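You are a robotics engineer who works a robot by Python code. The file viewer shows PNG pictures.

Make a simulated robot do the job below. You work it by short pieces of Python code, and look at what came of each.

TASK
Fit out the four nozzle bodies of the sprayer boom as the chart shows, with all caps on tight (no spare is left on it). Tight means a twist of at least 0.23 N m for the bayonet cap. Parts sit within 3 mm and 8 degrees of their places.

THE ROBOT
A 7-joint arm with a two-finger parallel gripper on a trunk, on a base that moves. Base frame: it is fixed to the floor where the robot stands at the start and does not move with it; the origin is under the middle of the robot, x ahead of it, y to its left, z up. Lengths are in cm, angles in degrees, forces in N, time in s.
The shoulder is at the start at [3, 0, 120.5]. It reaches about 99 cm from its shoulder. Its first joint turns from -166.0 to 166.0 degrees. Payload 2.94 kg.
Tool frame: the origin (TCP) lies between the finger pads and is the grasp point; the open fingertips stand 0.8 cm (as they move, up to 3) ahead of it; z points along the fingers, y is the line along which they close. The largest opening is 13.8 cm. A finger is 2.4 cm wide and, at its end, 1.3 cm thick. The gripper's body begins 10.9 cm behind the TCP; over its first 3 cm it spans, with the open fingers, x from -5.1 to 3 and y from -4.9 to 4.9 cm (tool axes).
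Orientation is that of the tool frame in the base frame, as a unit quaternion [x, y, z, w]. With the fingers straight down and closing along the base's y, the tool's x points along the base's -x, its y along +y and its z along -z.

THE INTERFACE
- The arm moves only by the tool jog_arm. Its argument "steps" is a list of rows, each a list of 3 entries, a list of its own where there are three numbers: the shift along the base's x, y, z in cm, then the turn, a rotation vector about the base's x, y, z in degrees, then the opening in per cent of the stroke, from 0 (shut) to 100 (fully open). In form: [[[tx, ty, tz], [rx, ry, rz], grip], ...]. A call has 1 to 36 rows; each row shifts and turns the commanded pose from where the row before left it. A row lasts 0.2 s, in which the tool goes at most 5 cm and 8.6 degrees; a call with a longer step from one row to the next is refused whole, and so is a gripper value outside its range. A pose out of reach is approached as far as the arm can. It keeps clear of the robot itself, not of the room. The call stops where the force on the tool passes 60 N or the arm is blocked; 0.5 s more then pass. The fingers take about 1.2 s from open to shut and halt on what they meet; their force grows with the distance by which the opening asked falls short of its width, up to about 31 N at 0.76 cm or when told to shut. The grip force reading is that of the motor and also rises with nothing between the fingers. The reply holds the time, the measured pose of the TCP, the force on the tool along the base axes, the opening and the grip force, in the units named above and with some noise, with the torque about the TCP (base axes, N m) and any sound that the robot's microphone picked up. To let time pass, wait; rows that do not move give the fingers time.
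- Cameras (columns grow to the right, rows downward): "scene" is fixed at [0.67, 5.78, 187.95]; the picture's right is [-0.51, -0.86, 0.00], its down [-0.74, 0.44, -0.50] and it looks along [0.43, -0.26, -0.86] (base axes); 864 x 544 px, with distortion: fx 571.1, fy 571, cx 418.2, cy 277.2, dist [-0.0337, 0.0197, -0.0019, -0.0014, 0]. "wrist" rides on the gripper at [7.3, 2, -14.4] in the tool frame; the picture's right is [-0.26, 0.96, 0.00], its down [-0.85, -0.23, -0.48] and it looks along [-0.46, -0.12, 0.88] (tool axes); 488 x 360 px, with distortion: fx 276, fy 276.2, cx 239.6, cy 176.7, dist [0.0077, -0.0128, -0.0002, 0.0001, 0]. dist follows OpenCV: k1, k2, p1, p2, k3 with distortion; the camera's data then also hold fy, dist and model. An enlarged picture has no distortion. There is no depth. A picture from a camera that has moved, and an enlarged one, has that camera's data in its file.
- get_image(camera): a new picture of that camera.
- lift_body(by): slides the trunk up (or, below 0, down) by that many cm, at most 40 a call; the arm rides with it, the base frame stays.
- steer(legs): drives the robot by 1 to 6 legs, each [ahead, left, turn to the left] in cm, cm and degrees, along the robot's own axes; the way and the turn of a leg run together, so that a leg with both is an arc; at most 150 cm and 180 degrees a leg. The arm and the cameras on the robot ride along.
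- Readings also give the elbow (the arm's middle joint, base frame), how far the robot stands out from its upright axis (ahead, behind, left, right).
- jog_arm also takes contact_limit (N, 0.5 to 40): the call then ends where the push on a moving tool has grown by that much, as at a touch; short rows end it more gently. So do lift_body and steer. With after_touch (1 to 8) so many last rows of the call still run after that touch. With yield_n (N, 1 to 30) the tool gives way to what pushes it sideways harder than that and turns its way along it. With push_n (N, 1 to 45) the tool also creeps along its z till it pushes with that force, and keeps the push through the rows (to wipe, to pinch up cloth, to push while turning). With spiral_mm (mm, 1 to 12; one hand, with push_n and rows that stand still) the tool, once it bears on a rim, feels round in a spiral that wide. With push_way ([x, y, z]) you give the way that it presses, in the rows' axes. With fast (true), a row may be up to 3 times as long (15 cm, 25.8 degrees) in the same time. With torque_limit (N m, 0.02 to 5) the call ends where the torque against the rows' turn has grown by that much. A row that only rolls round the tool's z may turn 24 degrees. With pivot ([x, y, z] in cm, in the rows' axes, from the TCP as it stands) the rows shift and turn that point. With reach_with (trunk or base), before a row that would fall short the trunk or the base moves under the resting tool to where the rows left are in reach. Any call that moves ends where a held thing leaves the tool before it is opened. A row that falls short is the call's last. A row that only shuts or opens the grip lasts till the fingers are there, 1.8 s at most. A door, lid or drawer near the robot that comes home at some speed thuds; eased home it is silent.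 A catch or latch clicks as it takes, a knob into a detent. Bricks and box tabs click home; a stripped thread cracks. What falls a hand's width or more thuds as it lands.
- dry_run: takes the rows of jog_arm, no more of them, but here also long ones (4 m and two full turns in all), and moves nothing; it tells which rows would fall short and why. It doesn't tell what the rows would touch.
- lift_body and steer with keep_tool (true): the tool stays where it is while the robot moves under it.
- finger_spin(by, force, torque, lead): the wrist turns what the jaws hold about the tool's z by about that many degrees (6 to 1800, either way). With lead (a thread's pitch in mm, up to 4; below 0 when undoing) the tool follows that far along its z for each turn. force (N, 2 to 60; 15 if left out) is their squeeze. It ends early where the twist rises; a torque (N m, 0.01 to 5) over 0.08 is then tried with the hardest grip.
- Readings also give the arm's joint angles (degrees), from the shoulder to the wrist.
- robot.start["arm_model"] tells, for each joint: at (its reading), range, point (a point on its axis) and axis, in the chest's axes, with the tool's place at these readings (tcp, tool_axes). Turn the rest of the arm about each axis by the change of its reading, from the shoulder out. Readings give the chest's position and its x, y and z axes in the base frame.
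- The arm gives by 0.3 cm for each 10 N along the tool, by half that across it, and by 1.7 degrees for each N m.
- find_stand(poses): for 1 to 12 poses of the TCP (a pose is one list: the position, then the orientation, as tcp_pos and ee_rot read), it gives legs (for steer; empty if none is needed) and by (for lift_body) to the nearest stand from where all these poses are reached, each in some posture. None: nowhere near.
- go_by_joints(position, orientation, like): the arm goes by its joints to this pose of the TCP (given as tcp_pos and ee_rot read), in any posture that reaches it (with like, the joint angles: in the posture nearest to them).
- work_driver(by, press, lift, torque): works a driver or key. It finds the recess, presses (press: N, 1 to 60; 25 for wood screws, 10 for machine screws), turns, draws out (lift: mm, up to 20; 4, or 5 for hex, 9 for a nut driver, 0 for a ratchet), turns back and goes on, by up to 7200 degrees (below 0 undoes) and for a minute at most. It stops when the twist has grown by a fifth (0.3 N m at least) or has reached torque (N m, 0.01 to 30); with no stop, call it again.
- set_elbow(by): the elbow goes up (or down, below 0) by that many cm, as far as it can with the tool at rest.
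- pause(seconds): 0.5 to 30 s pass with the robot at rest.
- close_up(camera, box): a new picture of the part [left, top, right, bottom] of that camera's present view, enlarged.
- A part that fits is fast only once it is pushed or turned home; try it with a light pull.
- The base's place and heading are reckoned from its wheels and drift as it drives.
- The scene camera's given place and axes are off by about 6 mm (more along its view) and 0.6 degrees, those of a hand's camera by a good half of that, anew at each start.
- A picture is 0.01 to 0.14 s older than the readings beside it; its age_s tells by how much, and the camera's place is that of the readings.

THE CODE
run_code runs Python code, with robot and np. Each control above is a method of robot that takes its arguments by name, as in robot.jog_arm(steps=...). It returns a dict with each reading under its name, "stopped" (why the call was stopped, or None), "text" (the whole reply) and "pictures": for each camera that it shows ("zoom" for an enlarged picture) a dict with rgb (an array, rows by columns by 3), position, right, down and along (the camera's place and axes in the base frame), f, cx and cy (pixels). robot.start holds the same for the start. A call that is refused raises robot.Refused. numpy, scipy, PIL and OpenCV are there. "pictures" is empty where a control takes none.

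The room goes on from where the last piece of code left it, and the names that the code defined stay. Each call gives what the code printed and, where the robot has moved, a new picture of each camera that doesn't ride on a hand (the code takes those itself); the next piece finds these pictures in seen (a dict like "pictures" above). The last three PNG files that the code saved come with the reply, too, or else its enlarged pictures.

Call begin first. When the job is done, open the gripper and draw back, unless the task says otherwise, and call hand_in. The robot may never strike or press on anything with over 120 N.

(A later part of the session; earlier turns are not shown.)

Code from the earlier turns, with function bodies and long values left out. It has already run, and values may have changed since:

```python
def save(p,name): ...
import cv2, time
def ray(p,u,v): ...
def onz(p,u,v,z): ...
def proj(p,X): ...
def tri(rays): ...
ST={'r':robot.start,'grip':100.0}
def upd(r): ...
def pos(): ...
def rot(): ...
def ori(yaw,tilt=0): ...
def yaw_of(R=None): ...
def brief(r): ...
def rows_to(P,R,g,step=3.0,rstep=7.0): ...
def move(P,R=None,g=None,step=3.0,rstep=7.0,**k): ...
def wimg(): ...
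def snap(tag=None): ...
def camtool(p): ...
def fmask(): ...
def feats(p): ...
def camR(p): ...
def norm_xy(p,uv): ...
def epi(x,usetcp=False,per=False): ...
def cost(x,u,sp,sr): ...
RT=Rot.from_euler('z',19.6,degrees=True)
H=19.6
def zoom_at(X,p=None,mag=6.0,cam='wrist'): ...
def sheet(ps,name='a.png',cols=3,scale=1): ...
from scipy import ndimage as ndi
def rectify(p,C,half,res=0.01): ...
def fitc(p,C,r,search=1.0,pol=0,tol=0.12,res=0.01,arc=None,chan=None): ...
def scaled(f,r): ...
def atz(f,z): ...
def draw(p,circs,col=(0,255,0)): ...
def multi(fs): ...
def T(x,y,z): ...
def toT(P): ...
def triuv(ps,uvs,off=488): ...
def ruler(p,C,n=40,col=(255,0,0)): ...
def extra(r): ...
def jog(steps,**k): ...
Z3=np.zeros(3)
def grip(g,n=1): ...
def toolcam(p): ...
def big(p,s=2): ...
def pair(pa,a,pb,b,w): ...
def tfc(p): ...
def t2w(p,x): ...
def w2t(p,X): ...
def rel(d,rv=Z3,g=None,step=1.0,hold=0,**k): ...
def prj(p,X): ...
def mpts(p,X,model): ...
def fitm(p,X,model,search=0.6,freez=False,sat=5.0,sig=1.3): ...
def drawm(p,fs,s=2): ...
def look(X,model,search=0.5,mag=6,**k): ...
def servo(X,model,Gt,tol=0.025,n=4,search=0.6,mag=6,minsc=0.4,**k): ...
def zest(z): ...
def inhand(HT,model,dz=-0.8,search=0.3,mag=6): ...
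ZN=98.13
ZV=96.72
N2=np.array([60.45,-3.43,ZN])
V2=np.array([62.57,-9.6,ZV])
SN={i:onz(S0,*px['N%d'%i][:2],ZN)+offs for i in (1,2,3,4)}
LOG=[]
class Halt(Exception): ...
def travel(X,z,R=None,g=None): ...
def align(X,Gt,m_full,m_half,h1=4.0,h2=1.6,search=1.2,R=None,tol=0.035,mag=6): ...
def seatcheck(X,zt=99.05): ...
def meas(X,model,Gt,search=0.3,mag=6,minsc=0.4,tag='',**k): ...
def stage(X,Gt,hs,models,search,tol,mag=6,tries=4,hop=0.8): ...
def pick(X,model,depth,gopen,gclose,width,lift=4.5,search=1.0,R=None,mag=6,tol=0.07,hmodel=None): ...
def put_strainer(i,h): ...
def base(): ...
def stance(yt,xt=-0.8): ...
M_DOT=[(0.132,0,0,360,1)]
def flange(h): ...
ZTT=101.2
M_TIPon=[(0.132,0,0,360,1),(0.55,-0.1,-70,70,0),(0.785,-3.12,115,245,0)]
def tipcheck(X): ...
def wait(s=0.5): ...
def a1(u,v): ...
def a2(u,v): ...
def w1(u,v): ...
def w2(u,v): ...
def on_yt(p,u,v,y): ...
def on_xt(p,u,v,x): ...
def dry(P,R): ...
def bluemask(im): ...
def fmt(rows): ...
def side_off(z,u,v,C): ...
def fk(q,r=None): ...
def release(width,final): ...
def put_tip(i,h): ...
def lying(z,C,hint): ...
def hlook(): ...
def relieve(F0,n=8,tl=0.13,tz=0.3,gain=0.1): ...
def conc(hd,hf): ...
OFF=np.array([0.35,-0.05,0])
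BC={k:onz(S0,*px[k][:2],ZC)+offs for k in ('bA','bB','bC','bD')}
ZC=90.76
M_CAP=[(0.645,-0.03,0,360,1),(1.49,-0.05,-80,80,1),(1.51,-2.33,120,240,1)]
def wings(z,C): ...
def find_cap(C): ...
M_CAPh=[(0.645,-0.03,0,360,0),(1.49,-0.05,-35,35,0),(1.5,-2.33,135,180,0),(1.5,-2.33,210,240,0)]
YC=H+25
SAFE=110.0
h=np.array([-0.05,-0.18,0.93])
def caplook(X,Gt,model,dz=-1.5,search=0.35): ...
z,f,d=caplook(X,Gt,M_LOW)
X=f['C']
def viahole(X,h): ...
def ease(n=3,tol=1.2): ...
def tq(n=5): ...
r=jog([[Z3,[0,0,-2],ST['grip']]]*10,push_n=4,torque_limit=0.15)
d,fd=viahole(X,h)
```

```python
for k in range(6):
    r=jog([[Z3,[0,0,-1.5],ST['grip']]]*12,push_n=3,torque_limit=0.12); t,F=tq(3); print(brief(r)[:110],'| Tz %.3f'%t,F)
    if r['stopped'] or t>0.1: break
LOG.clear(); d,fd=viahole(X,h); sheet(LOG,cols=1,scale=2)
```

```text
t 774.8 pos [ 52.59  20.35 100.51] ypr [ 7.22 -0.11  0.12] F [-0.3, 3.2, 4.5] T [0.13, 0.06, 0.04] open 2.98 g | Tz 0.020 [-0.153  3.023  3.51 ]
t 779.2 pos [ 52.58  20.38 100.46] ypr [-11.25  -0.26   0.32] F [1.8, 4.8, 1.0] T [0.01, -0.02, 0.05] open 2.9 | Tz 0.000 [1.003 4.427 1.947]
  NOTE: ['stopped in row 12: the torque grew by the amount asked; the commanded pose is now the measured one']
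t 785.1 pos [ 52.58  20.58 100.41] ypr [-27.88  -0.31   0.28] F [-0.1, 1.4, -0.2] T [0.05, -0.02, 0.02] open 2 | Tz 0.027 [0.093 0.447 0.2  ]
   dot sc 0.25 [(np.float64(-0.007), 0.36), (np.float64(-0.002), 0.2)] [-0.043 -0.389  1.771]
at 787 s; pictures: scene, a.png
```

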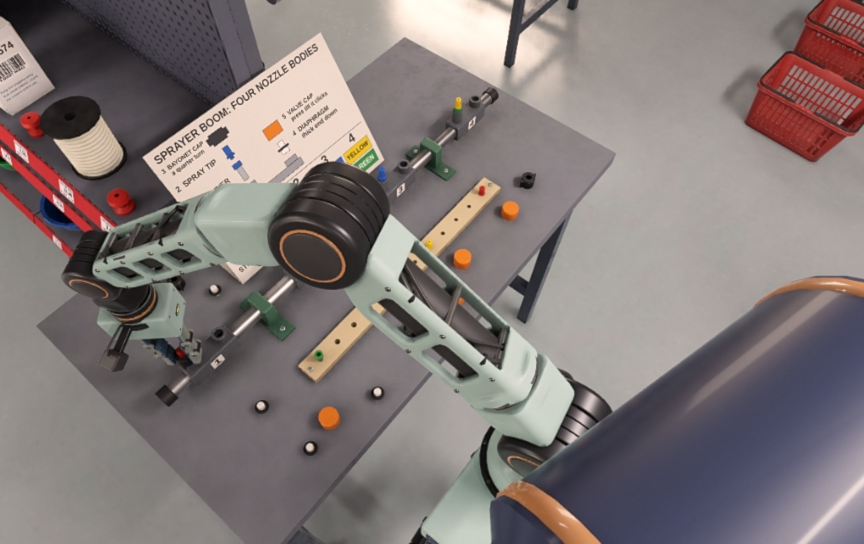

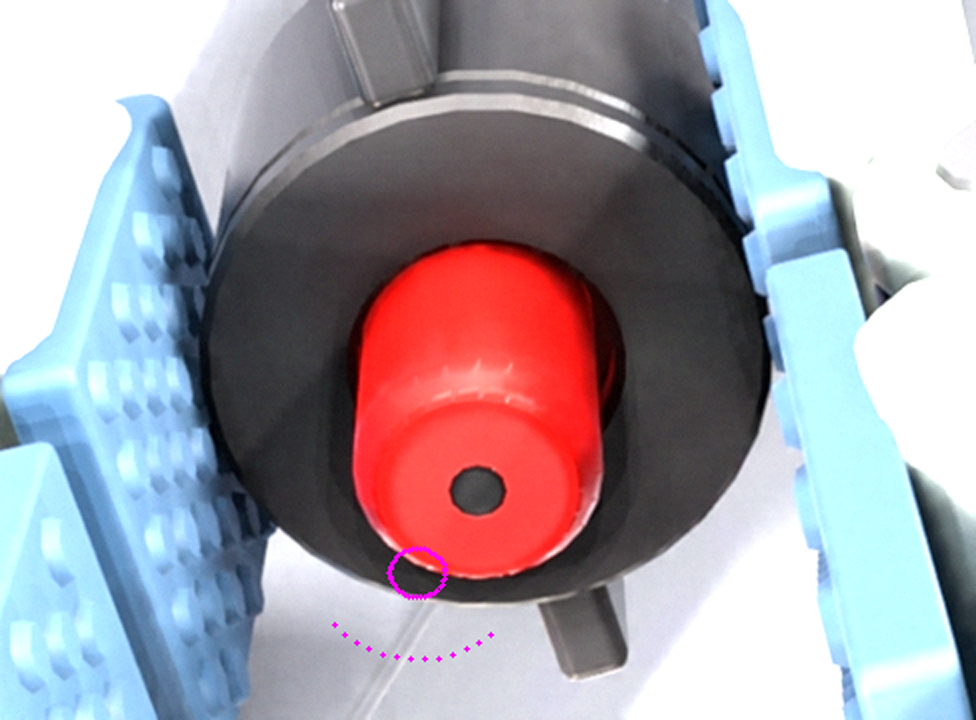

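```python
def tighten(goal=0.32,step=1.0,nmax=40):
    tot=0; hist=[]
    for k in range(nmax):
        r=jog([[Z3,[0,0,-step],ST['grip']]]); tot+=step; t,F=tq(2); hist.append((round(tot,1),round(float(t),3)))
        if t>goal-0.08: t,F=tq(6); hist[-1]=(round(tot,1),round(float(t),3))
        if t>=goal: break
        if np.hypot(*F[:2])>5 or abs(F[2])>10: rel([F[0]*0.012,F[1]*0.012,F[2]*0.015*(abs(F[2])>10)]); hist.append(('eased',F.round(1).tolist()))
        if t>goal-0.12: step=min(step,0.7)
    print('   tighten',hist); print('   ',brief(ST['r'])); return t
t=tighten()
```

```text
tighten [(1.0, 0.095), (2.0, 0.06), (3.0, 0.065), (4.0, 0.105), (5.0, 0.16), (6.0, 0.13), (7.0, 0.11), (8.0, 0.125), (9.0, 0.14), (10.0, 0.13), (11.0, 0.11), (12.0, 0.18), (13.0, 0.195), (14.0, 0.185), (15.0, 0.185), (16.0, 0.15), (17.0, 0.14), (18.0, 0.23), (18.7, 0.205), (19.4, 0.225), (20.1, 0.235), (20.8, 0.187), (21.5, 0.135), (22.2, 0.22), (22.9, 0.16), (23.6, 0.117), (24.3, 0.165), (25.0, 0.18), (25.7, 0.18), (26.4, 0.22), (27.1, 0.135), (27.8, 0.19), (28.5, 0.21), (29.2, 0.242), (29.9, 0.247), (30.6, 0.283), (31.3, 0.227), (32.0, 0.307), (32.7, 0.22), (33.4, 0.125)]
    t 867.3 pos [ 52.57  20.53 100.27] ypr [-61.18  -0.37   0.18] F [2.4, 2.9, -1.3] T [-0.1, 0.12, 0.05] open 2.94 gf 24.5 stop None
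at 867 s; pictures: scene
```

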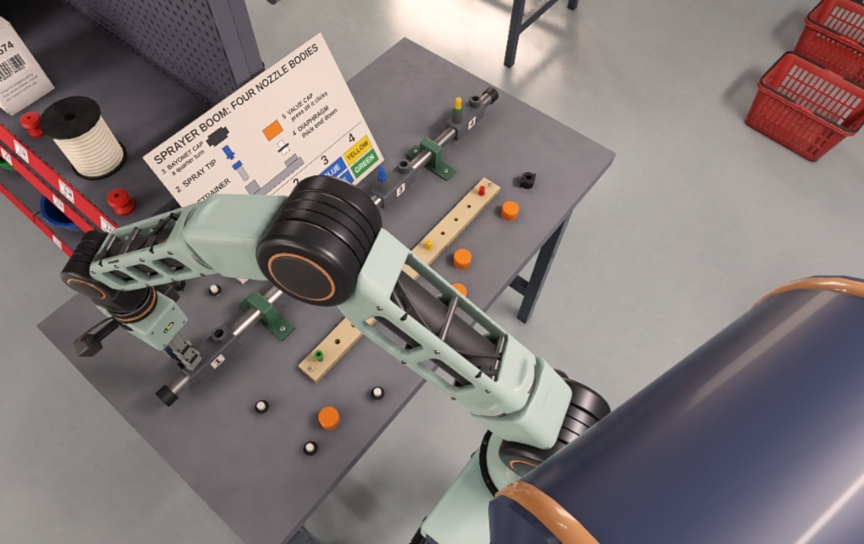

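```python
def capview():
    p=wimg(); z=zoom_at(t2w(p,h+[0,0,0.5]),p,4); z['rgb']=np.clip(255*(z['rgb']/255.)**0.6,0,255).astype(np.uint8); return z
z=capview(); print(tq(6)); sheet([z],cols=1,scale=2)
```

```text
(np.float64(0.011666666666666667), array([ 2.023,  2.768, -0.577]))
at 870 s; pictures: scene, a.png
```

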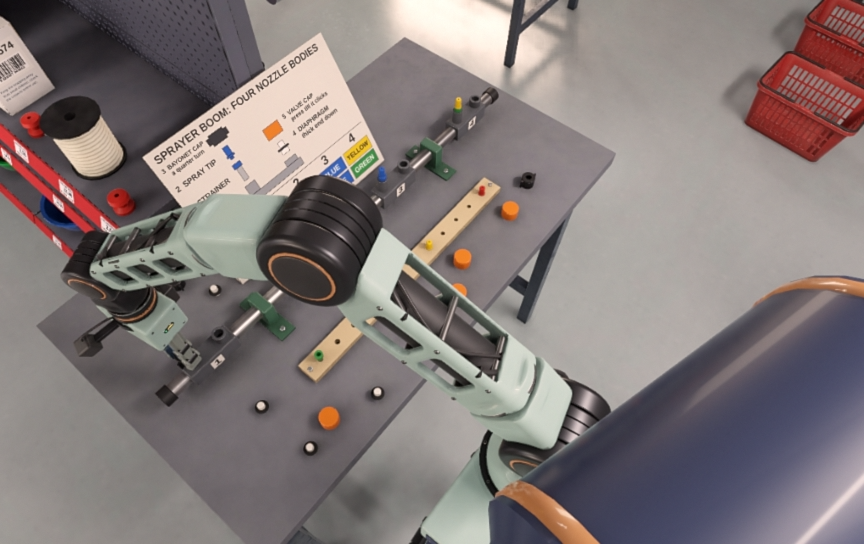

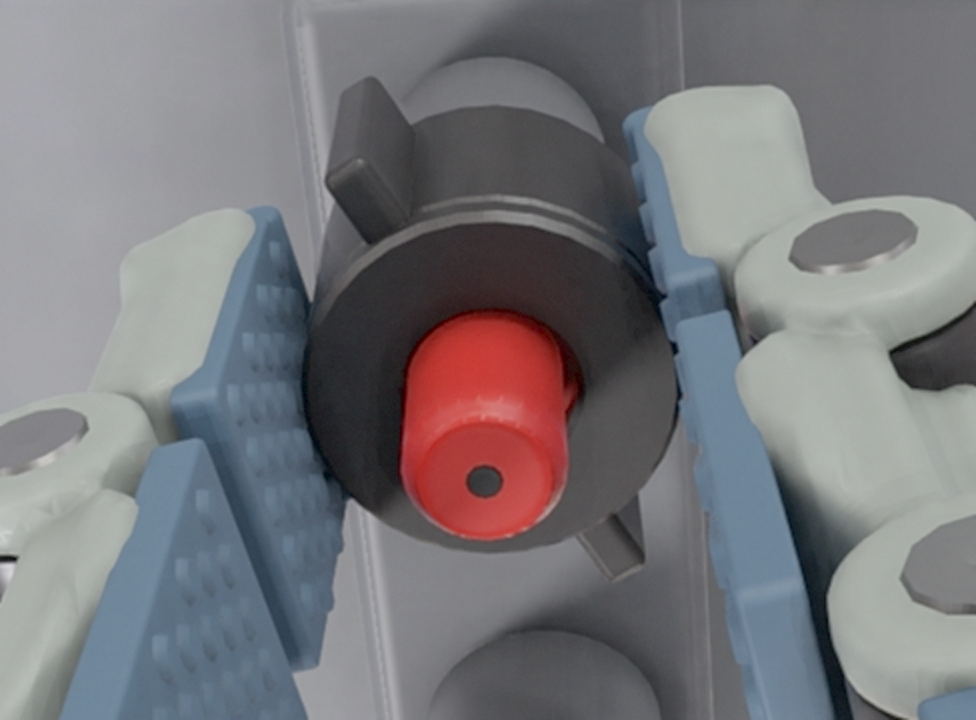

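```python
def wingang(z,C,guess):
    """absolute heading of the wing line, from the top edges of the far wing"""
    im,n=rectify(z,np.array(C)-[0,0,0.36],2.5,0.01); gI=cv2.GaussianBlur(im.mean(-1),(0,0),1.2); best=[]
    rr=np.arange(1.72,2.05,0.02)
    for a in np.arange(guess-40,guess+40,0.5):
        s=0
        for sg in (1,-1):
            e=sg*np.array([np.cos(np.radians(a)),np.sin(np.radians(a))]); b=np.array([-e[1],e[0]])
            for sd in (1,-1):
                v=[ndi.map_coordinates(gI,(n+(rr[:,None]*e+sd*o*b)/0.01).T[::-1],order=1).mean() for o in (0.15,0.24)]; s+=min(abs(v[1]-v[0]),15)
        best.append((s,a))
    return max(best)[1]
def capwing(guess):
    p=wimg(); z=zoom_at(t2w(p,h+[0,0,0.5]),p,4); f=fitm(z,t2w(z,h),[(1.49,-0.05,-60,60,0),(1.42,0,130,230,0),(1.5,-2.33,135,180,0)],0.2)
    a=wingang(z,f['C'],guess); z['rgb']=np.clip(255*(z['rgb']/255.)**0.6,0,255).astype(np.uint8); im=drawm(z,f,1)
    uv=prj(z,f['C']+np.array([[s*2.12*np.cos(np.radians(a)),s*2.12*np.sin(np.radians(a)),-0.36] for s in (1,-1)]))
    for q in uv: cv2.circle(im,tuple(np.round(q).astype(int).tolist()),3,(0,255,0),-1)
    LOG.append(im); return a
LOG.clear(); print('wing',capwing(-45))
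grip(0); 
for k in range(2):
    r=jog([[Z3,[0,0,-1.0],0]]*8,torque_limit=0.36); print(brief(r)); print(tq(2),'wing',capwing(-45))
    if r['stopped']: break
sheet(LOG,cols=3,scale=1.3)
```

```text
wing -29.5
t 873.7 pos [ 52.69  20.6  100.23] ypr [-68.56  -0.35   0.31] F [1.4, 2.8, -2.6] T [-0.03, 0.03, 0.38] open 2.93 gf 26.0 stop None
(np.float64(0.265), array([ 2.12 ,  2.665, -1.78 ])) wing -37.5
t 876.6 pos [ 52.68  20.65 100.24] ypr [-76.6   -0.62   0.24] F [2.5, 1.9, 0.2] T [0.02, -0.03, 0.34] open 2.94 gf 25.6 stop None
(np.float64(0.28500000000000003), array([ 1.73 ,  1.945, -0.325])) wing -38.5
at 878 s; pictures: scene, a.png
```

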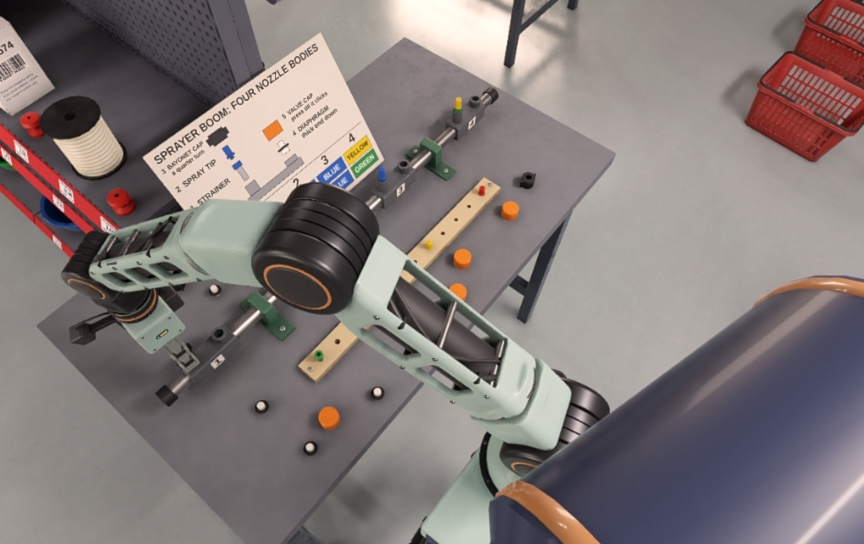

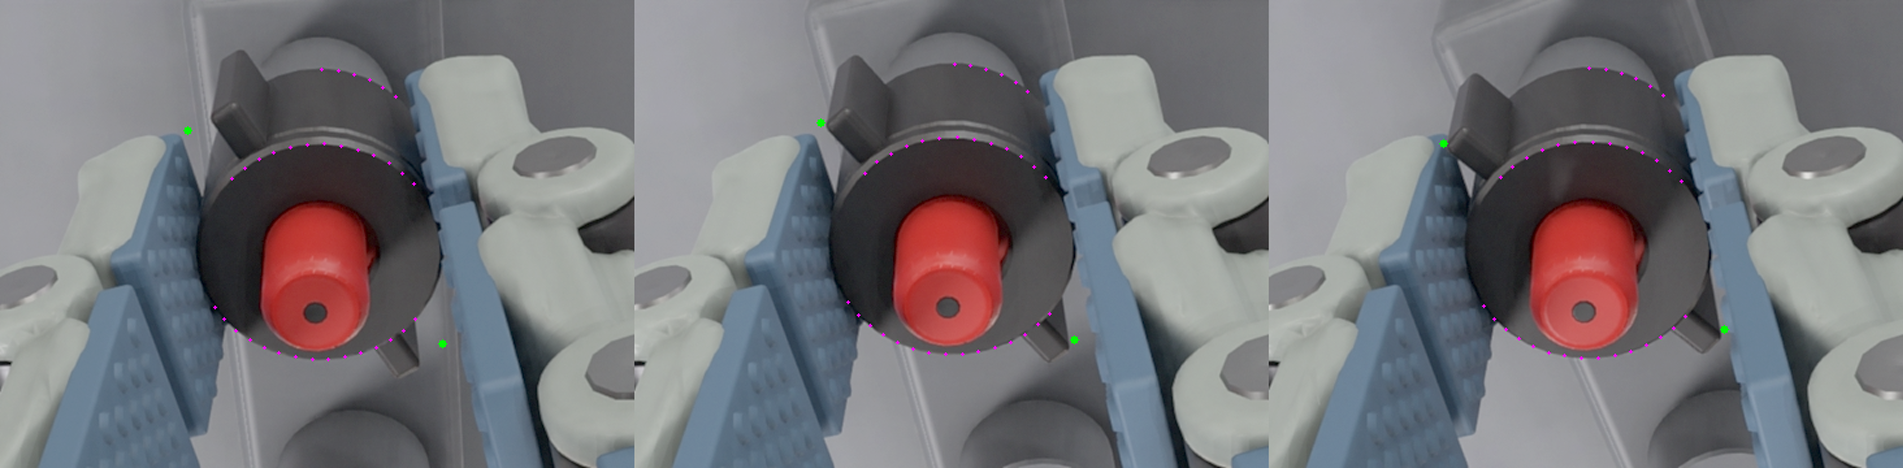

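```python
wait(3); z0=pos()[2]
r=rel([0,0,0.5],step=0.05,contact_limit=4); print(brief(r)[:120],pos()[2]-z0)
grip(38); wait(); rel([0,0,5],step=1.0); r=move(pos(),ori(H)); p=snap()
M_CAPon=[(1.49,-0.05,-80,80,0),(1.42,0,110,250,0),(1.5,-2.33,120,240,0)]
def capcheck(X):
    p=snap(); z=zoom_at([X[0],X[1],99.5],p,4); fd=fitm(z,[X[0],X[1],ZTT],M_DOT+[(0.55,-0.1,-70,70,0)],0.6); fc=fitm(z,np.r_[fd['C'][:2],99.6],M_CAPon,0.4)
    v=(fd['C']-z['position'])[:2]; tn=np.linalg.norm(v)/(z['position'][2]-100.4); v/=np.linalg.norm(v); e=(fd['C']-fc['C'])[:2]
    print('  tip stands out of the cap by %.2f'%(ZTT-99.6+e@v/tn),'sideways %.2f'%(e[0]*v[1]-e[1]*v[0]),'sc %.2f %.2f'%(fd['score'],fc['score']))
    z['rgb']=np.clip(255*(z['rgb']/255.)**0.7,0,255).astype(np.uint8); return drawm(z,[fd,fc],1)
a_=capcheck(X); sheet([a_],cols=1,scale=2)
```

```text
NOTE: ["stopped in row 5: the force on the tool changed by as much as was asked; the commanded pose now lies on the row's line, as far along as the tool got"]
t 882.2 pos [ 52.68  20.64 100.24] ypr [-77.09  -0.54   0.31] F [1.7, 2.6, 0.0] T [0.02, 0.0, 0.04] open 2.94 gf 25.8 st 0.0
  tip stands out of the cap by 1.27 sideways -0.00 sc 0.96 0.66
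at 889 s; pictures: scene, a.png
```

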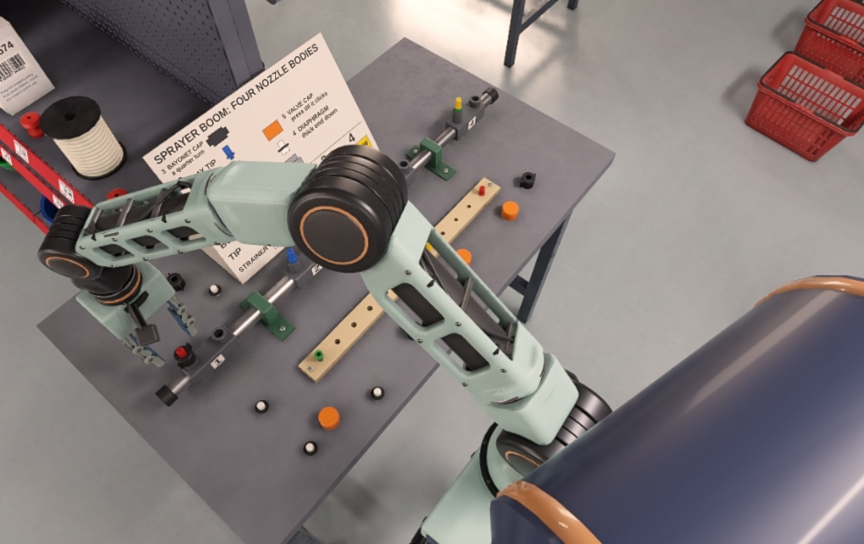

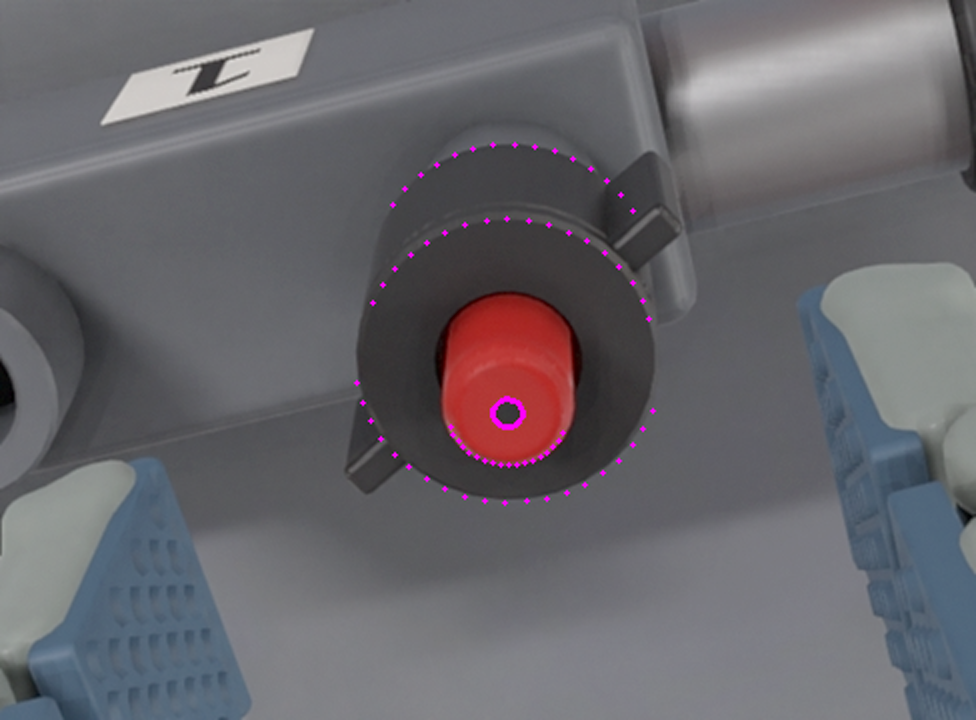

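```python
M_V=[(0.812,0,0,360,1)]
def heights(Xn,cap=True):
    Xv=np.r_[Xn[:2],ZV]+np.r_[(V2-N2)[:2],0]; FD=[];FC=[];FV=[]; ims=[]
    for off in [(0,-3,0),(-7,-3,1),(5,-3,0),(0,-3,8)]:
        move(np.r_[Xn[:2],106]+RT.apply(off),ori(H),g=90); p=snap()
        z=zoom_at([Xn[0],Xn[1],100],p,4); fd=fitm(z,[Xn[0],Xn[1],101.0],M_DOT+[(0.55,-0.1,-70,70,0)],0.6); fd=fitm(z,fd['C'],M_DOT,0.05); FD.append(fd)
        if cap: fc=fitm(z,[Xn[0],Xn[1],99.55],M_CAPon[:1]+[(1.5,-2.33,120,240,0)],0.5); FC.append(fc)
        zv=zoom_at(Xv,p,5); FV.append(fitm(zv,Xv,M_V,0.7)); ims.append(drawm(z,[fd]+([fc] if cap else []),1))
    out=[]
    for nm,fs in (('dot',FD),('cap',FC),('valve socket',FV)):
        if fs: Y,e=tri([(f['cam'],(f['C']-f['cam'])/np.linalg.norm(f['C']-f['cam'])) for f in fs]); print('  ',nm,Y,np.round(e,2),[round(f['score'],2) for f in fs]); out.append(Y)
    return out,ims
o1,i1=heights(np.array([52.65,20.25,0])); travel(SN[2],SAFE); o2,i2=heights(SN[2]+OFF,False); sheet(i1+i2,cols=4)
```

```text
dot [ 52.621  20.274 101.168] [0.1  0.05 0.06 0.05] [0.94, 0.92, 0.94, 0.92]
   cap [52.661 20.215 99.768] [0.1  0.08 0.05 0.05] [0.66, 0.85, 0.52, 0.63]
   valve socket [54.724 14.055 96.632] [0.09 0.06 0.05 0.06] [0.98, 0.98, 0.98, 0.99]
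   dot [ 60.719  -3.414 100.807] [0.06 0.04 0.07 0.12] [0.99, 0.99, 0.98, 0.99]
   valve socket [62.759 -9.725 96.279] [0.05 0.05 0.09 0.11] [0.99, 0.99, 0.98, 0.99]
at 905 s; pictures: scene, a.png
```

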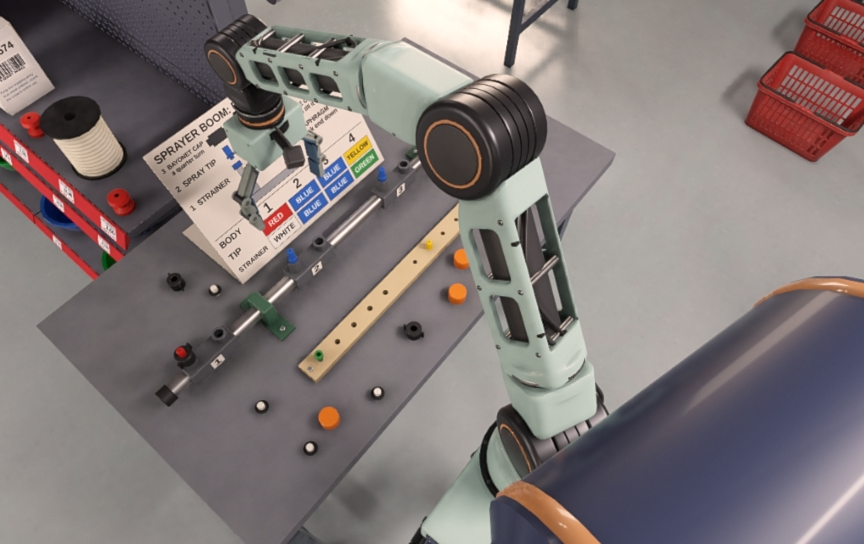

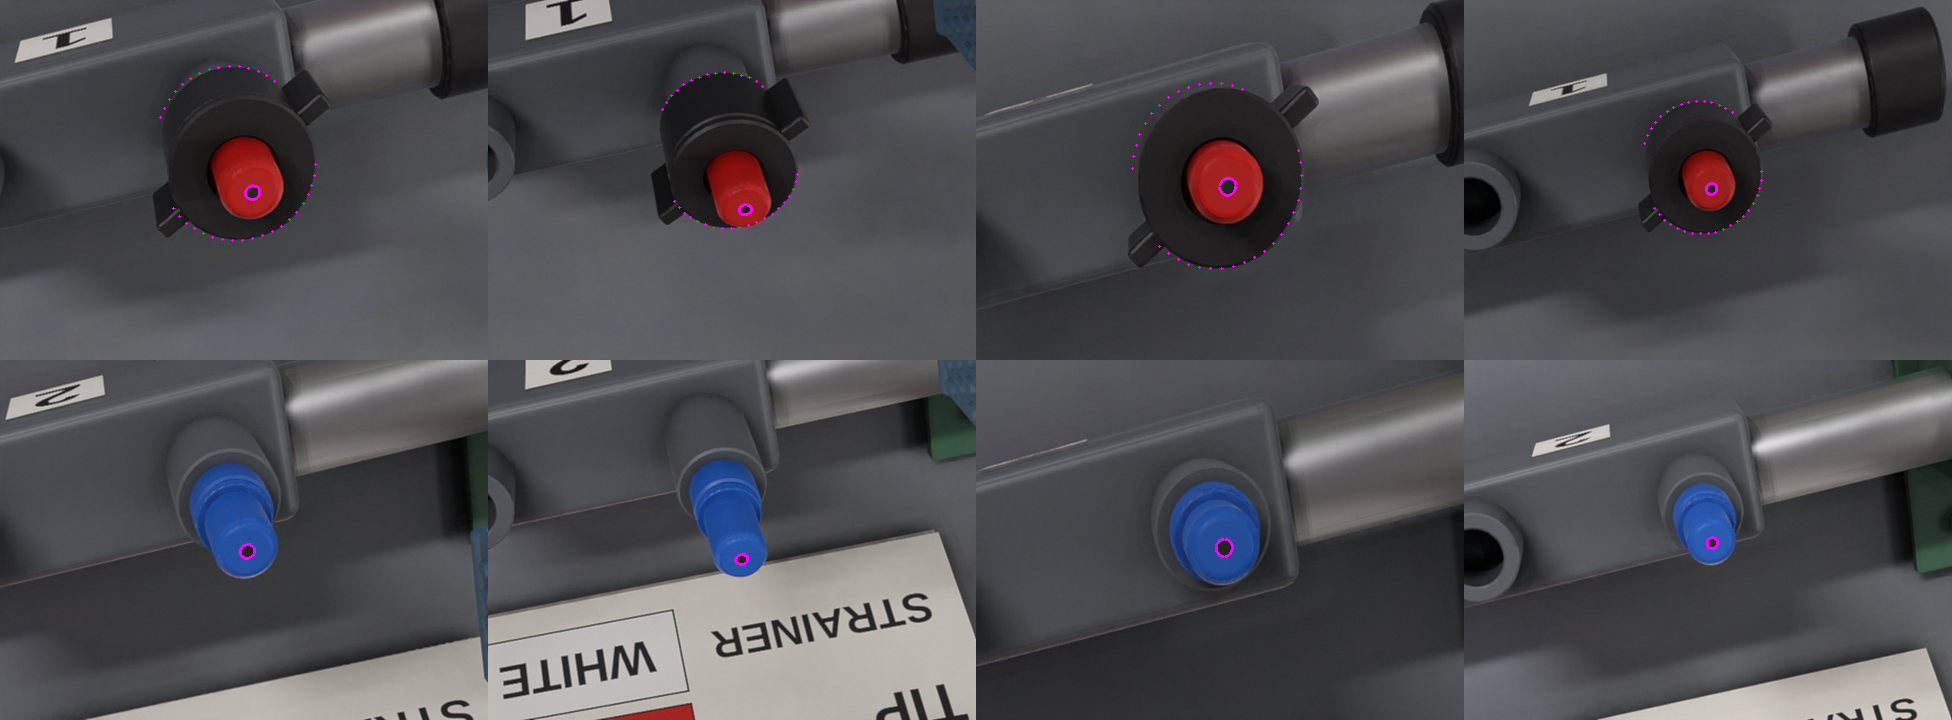

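```python
M_LOW=[(0.79,-3.12,135,195,0),(1.04,-3.07,120,195,0),(1.10,-3.14,120,195,0)]
def get_cap(C,guess=None):
    Cc,wa,im=find_cap(np.r_[C[:2],ZC])
    if guess is not None and abs((wa-guess+90)%180-90)>15: wa=guess
    h=pick(Cc-OFF,M_CAP,1.6,36,15,3.0,lift=3.0,hmodel=M_CAPh,tol=0.08,search=0.7,R=ori(wa),mag=4)
    LOG.insert(0,im); return h
def set_cap(i,h):
    Gt=h+[0,0,2.4]; X=np.r_[(SN[i]+OFF)[:2],ZTT]
    travel(X,X[2]+Gt[2]+7.0,ori(YC))
    z,f,d=caplook(X,Gt,M_TIPon,0,1.0); X=f['C']
    if f['score']<0.6: raise Halt('no tip')
    for hh,m in ((4.0,[(0.79,-3.12,130,230,0),(1.04,-3.07,120,240,0),(1.10,-3.14,120,240,0)]),(1.0,M_LOW),(-0.5,M_LOW)):
        r=rel([d[0],d[1],d[2]+hh],step=0.4,contact_limit=3)
        if r['stopped']: raise Halt('met')
        z,f,d=caplook(X,Gt,m,-1.5,0.3); X=f['C']
        if f['score']<0.4 or np.hypot(*d[:2])>0.3: raise Halt('doubt')
    r=rel([d[0]*0.6,d[1]*0.6,d[2]-1.65],step=0.15,contact_limit=3); wait(); d,fd=viahole(X,h)
    if r['stopped'] or fd['score']<0.5 or np.hypot(*d[:2])>0.2: raise Halt('hole')
    r=rel([d[0]*0.7,d[1]*0.7,d[2]-0.25],step=0.1,contact_limit=4); wait(); d,fd=viahole(X,h)
    if r['stopped']: raise Halt('met tip')
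    r=rel([d[0]*0.5,d[1]*0.5,-2.0],step=0.08,contact_limit=4); p=snap(); print('   cap top %.2f'%(zest(p)-h[2]),p['tcp'],ST['r']['mean force'])
    ease(); r=rel([0,0,-0.6],step=0.05,contact_limit=5); p=snap(); top=zest(p)-h[2]; print('   cap top %.2f'%top,ST['r']['mean force']); LOG.append(capview()['rgb'])
    return X,top
SN[2]=np.array([60.4,-3.39,ZN])
try:
    h=get_cap(BC['bC']+OFF,33.5)
    X,top=set_cap(2,h)
finally: sheet(LOG,cols=4)
```

```text
cap [ 39.997 -16.872  90.76 ] [ 32.02  -29.311  90.76 ] sc 0.87 wings 22.000000000000007 -0.053619384765625
   h2.0 X [ 39.945 -16.842  90.76 ] sc 0.87 d [-0.33   0.011 -1.889]
   h0.6 X [ 39.995 -16.856  90.76 ] sc 0.87 d [ 0.187  0.056 -0.665]
   h-1.6 X [ 39.983 -16.947  90.76 ] sc 0.82 d [0.051 0.137 1.537]
   again X [ 40.066 -16.741  90.76 ] sc 0.82 d [-0.059 -0.001  1.644]
  gripped t 921.7 pos [ 40.11 -16.5   91.32] ypr [22.15  0.47  0.02] F [-0.2, 0.7, 0.5] T [0.0, 0.01, 0.04] open 2.89 gf 29.9 stop None
  before [ 0.116 -0.143  0.626] in hand [ 0.131 -0.189  0.626] sc 0.82 open 2.89
   X [ 60.627  -3.545 101.2  ] sc 0.95 d [-0.067 -0.148 -6.94 ]
   X [ 60.611  -3.398 101.2  ] sc 0.79 d [ 0.028  0.089 -4.042]
   X [ 60.698  -3.54  101.2  ] sc 0.81 d [ 0.134 -0.033 -0.925]
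   X [ 60.72  -3.52 101.2 ] sc 0.78 d [0.05  0.019 0.467]
   dot sc 0.97 [(np.float64(0.004), 1.0), (np.float64(-0.011), 0.84)] [-0.062 -0.003 -0.709]
   dot sc 1.00 [(np.float64(-0.0), 1.0), (np.float64(-0.014), 0.6)] [-0.101  0.035  0.298]
  NOTE: ["stopped in row 14: the force on the tool changed by as much as was asked; the commanded pose now lies on the row's line, as far along as the tool got"]
   cap top 100.06 [ 60.66  -3.29 100.72] [-0.36, 0.35, 0.0]
   F [-0.1  -0.24  0.25]
  NOTE: ["stopped in row 6: the force on the tool changed by as much as was asked; the commanded pose now lies on the row's line, as far along as the tool got"]
   cap top 100.06 [0.01, 0.02, 0.39]
at 948 s; pictures: scene, a.png
```

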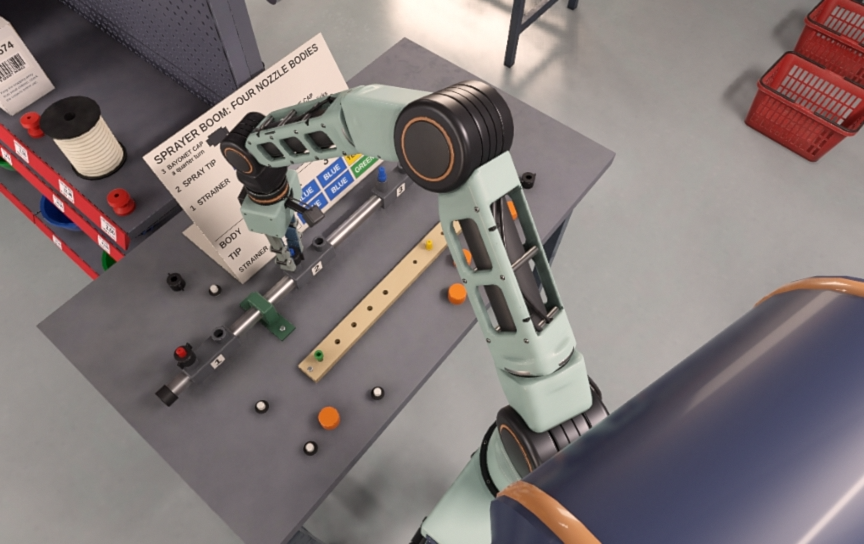

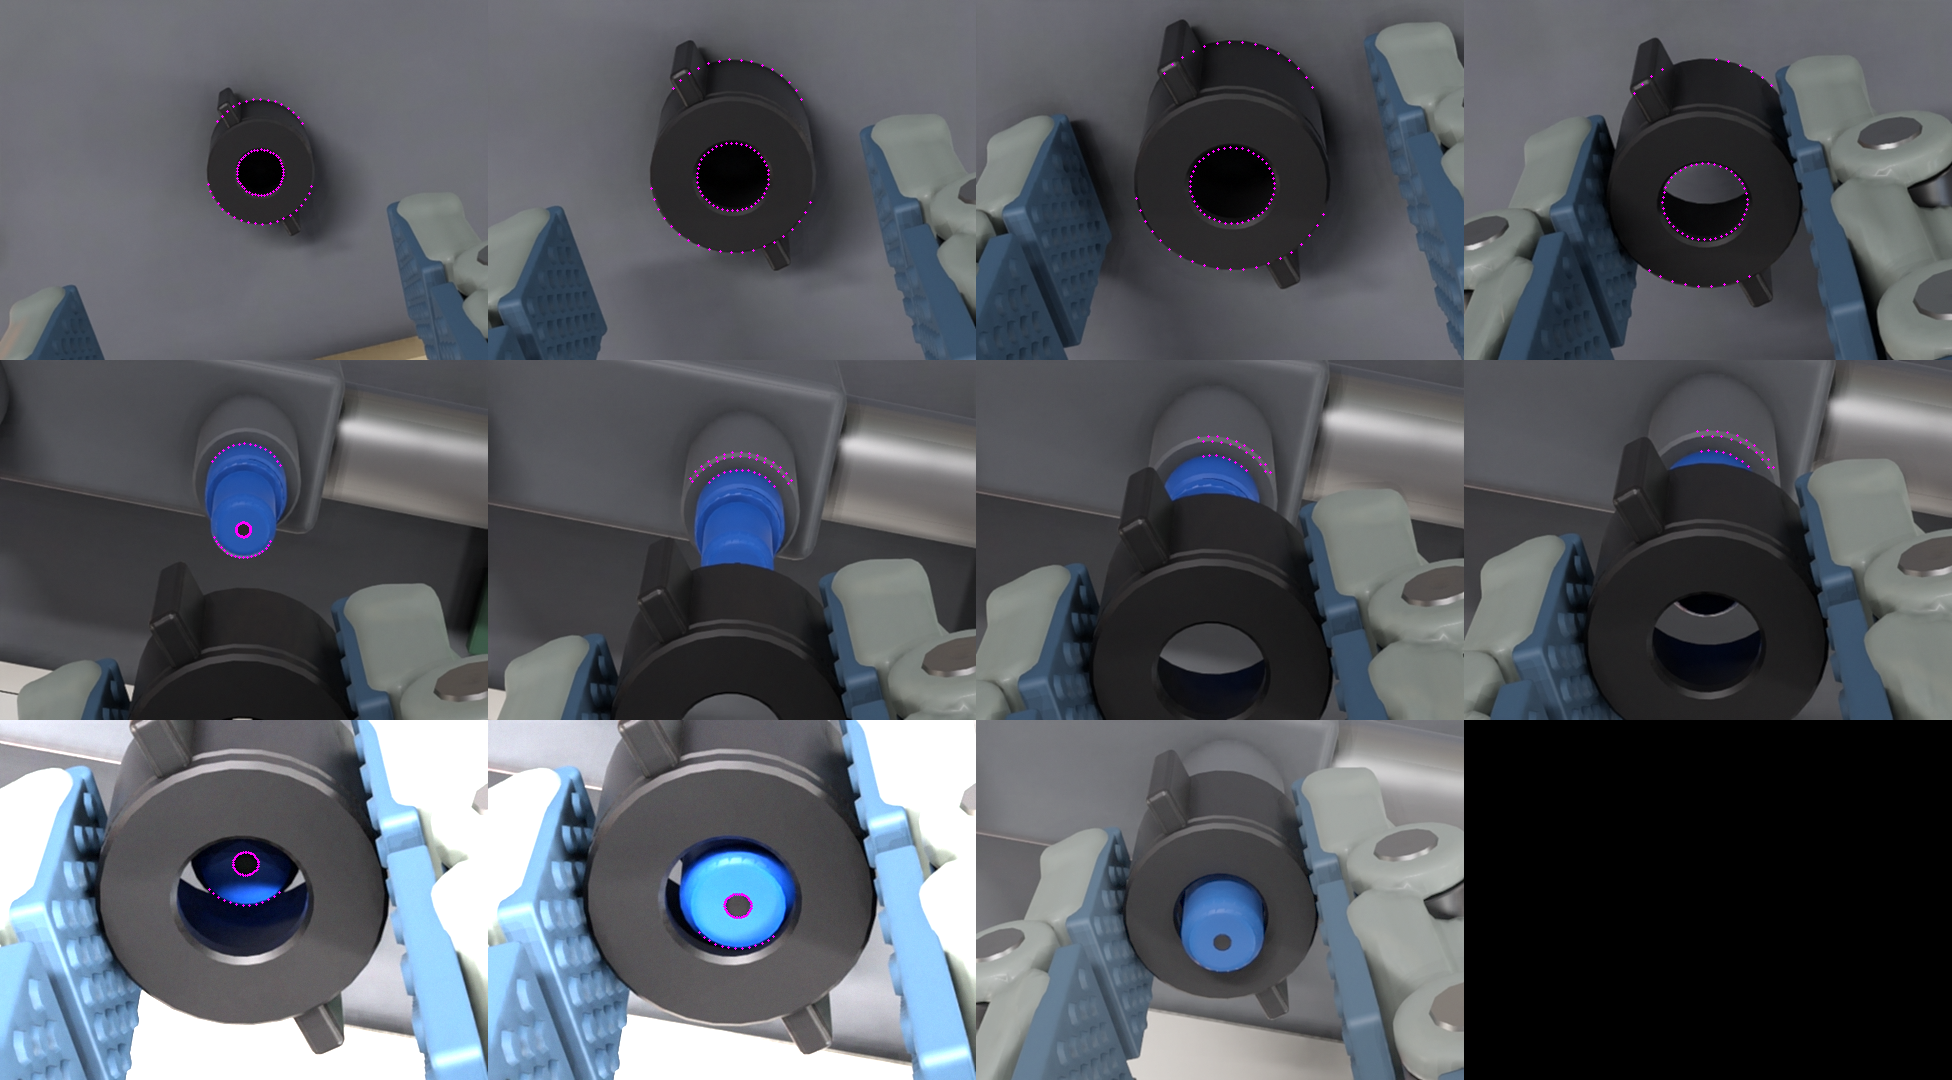

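```python
LOG.clear(); grip(0)
def turn(total=72,chunk=18,lim=0.15):
    for k in range(int(np.ceil(total/chunk))):
        r=jog([[Z3,[0,0,-1.5],0]]*int(chunk/1.5),push_n=4,torque_limit=lim); t,F=tq(2); print('   ',pos(),'yaw %.1f'%yaw_of()[0],'T',r['wrist_torque'],'Tz %.3f'%t,F,r['opening'])
        if r['stopped']: break
    LOG.append(capview()['rgb'])
turn(36); turn(54)
sheet(LOG,cols=2,scale=2)
```

```text
[ 60.73  -3.05 100.04] yaw 26.7 T [0.15, -0.04, 0.01] Tz -0.005 [2.46  2.695 3.445] 2.89
    [ 60.76  -3.09 100.  ] yaw 8.5 T [0.22, -0.08, 0.04] Tz -0.030 [0.99 1.97 3.91] 2.89
    [ 60.76  -3.35 100.12] yaw -9.6 T [0.15, -0.06, 0.01] Tz 0.025 [2.22 1.28 3.71] 2.89
    [ 60.74  -3.37 100.07] yaw -27.7 T [0.21, -0.11, 0.05] Tz 0.020 [2.03  1.515 3.645] 2.89
  NOTE: ['stopped in row 11: the torque grew by the amount asked; the commanded pose is now the measured one']
    [60.6  -3.32 99.95] yaw -43.1 T [0.0, -0.01, -0.02] Tz -0.060 [0.535 0.555 0.11 ] 2.89
at 969 s; pictures: scene, a.png
```

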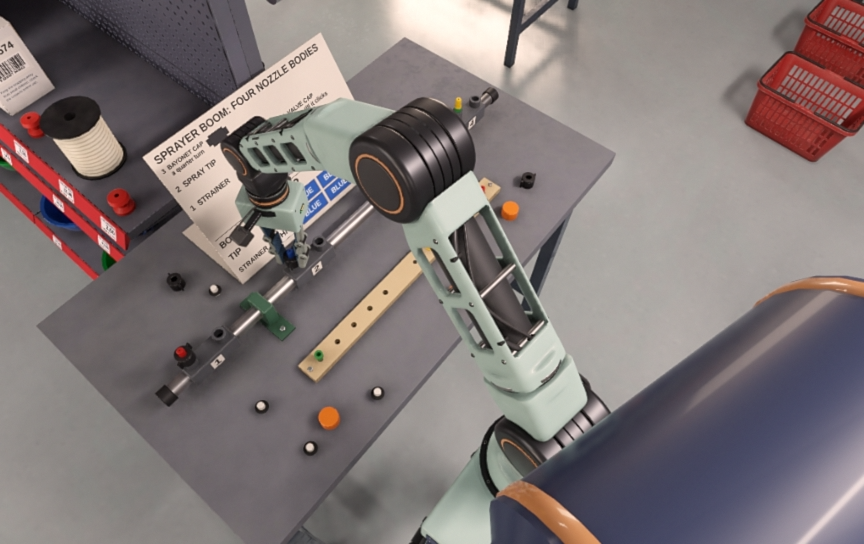

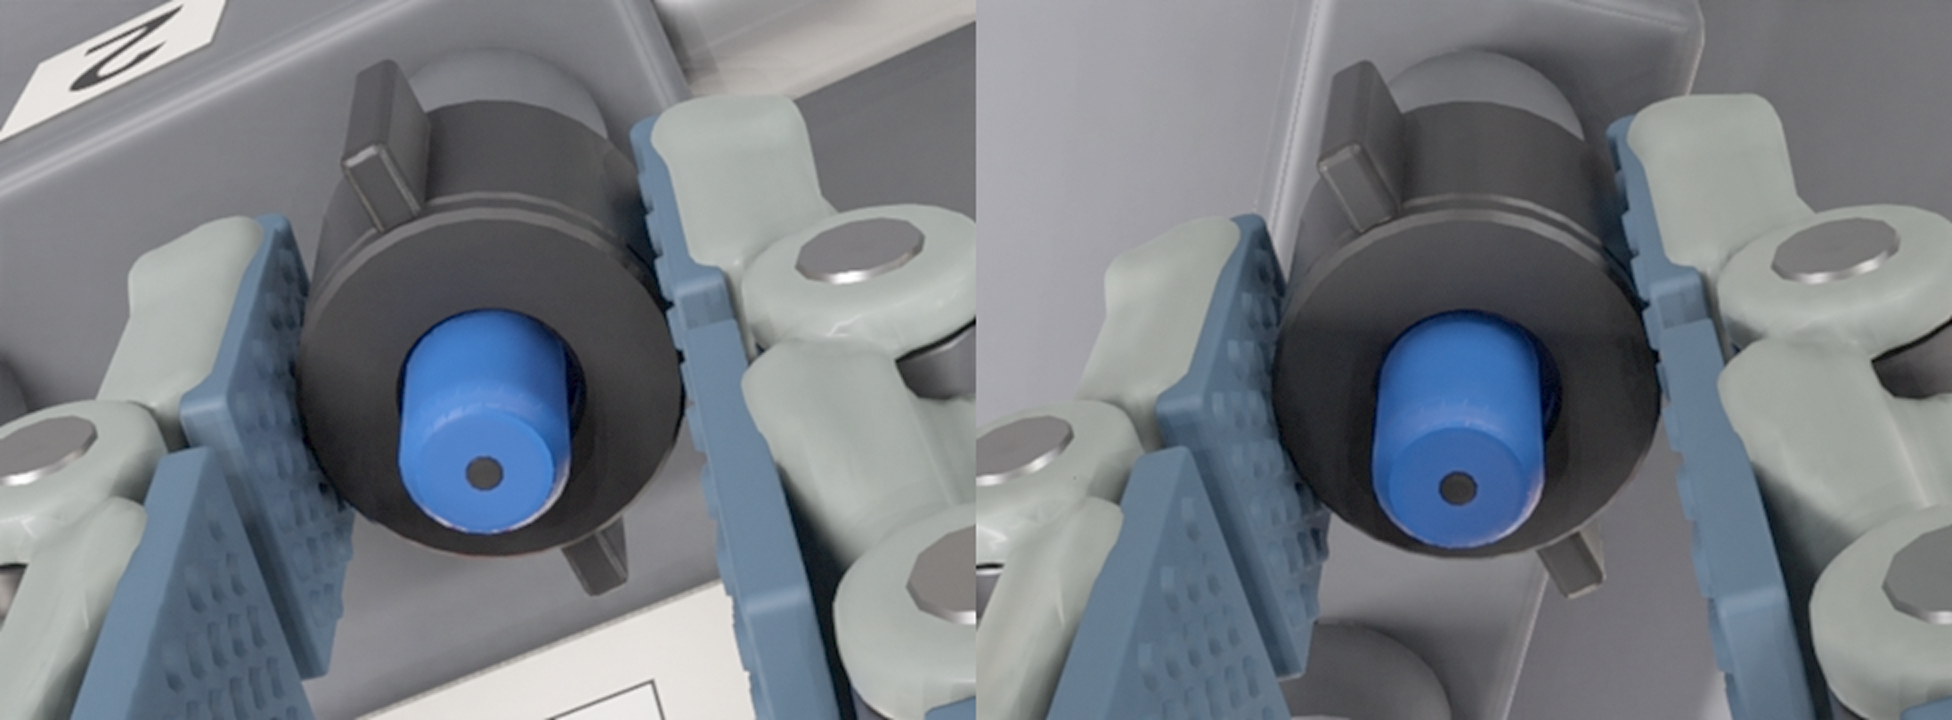

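```python
def wingrel():
    """wing heading in the base frame from the far wing's outline against the lighter ground"""
    p=wimg(); z=zoom_at(t2w(p,h+[0,0,0.5]),p,4); f=fitm(z,t2w(z,h),[(1.49,-0.05,-60,60,0),(1.42,0,130,230,0)],0.3)
    im,n=rectify(z,f['C']-[0,0,0.36],2.5,0.01); gI=im.mean(-1); y0=yaw_of()[0]; th=np.arange(y0-30,y0+50,0.25); rr=np.arange(1.9,2.06,0.02)/0.01
    pr=ndi.map_coordinates(gI,[n+np.outer(np.sin(np.radians(th)),rr),n+np.outer(np.cos(np.radians(th)),rr)],order=1).mean(1)
    gq=np.gradient(ndi.gaussian_filter1d(pr,2)); sc=-gq[:-44]+gq[44:]; a=th[np.argmax(sc)+22]
    z['rgb']=np.clip(255*(z['rgb']/255.)**0.6,0,255).astype(np.uint8); im=drawm(z,f,1)
    q=prj(z,f['C']+np.array([2.12*np.cos(np.radians(a)),2.12*np.sin(np.radians(a)),-0.36])); cv2.circle(im,tuple(np.round(q).astype(int).tolist()),3,(0,255,0),-1); LOG.append(im)
    return round(float(a),1)
def tighten(goal=0.33,nmax=5):
    print('   wing',wingrel(),'yaw %.1f'%yaw_of()[0]); good=0
    for k in range(nmax):
        wait(2.0); b=tq(2)[0]
        r=jog([[Z3,[0,0,-0.8],0]]*8,torque_limit=float(max(0.1,0.45-b))); T_=r['wrist_torque'][2]; t,F=tq(1)
        print('   base %.2f end Tz %.2f then %.2f'%(b,T_,t),'wing',wingrel(),'yaw %.1f'%yaw_of()[0],F,'STOP' if r['stopped'] else '')
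        if r['stopped'] or max(T_,t)>=goal: good+=1
        if good>=2 or r['stopped']: break
LOG.clear(); tighten(); sheet(LOG,cols=3,scale=1.3)
```

```text
wing -32.3 yaw -43.1
   base -0.03 end Tz 0.26 then 0.16 wing -38.8 yaw -49.5 [ 0.38 -0.68 -2.03] 
   base 0.01 end Tz 0.26 then 0.24 wing -44.6 yaw -56.1 [ 0.08 -0.3  -0.57] 
  NOTE: ['stopped in row 4: the torque grew by the amount asked; the commanded pose is now the measured one']
   base 0.01 end Tz 0.07 then 0.04 wing -46.0 yaw -58.0 [-0.35 -0.29 -0.23] STOP
at 986 s; pictures: scene, a.png
```

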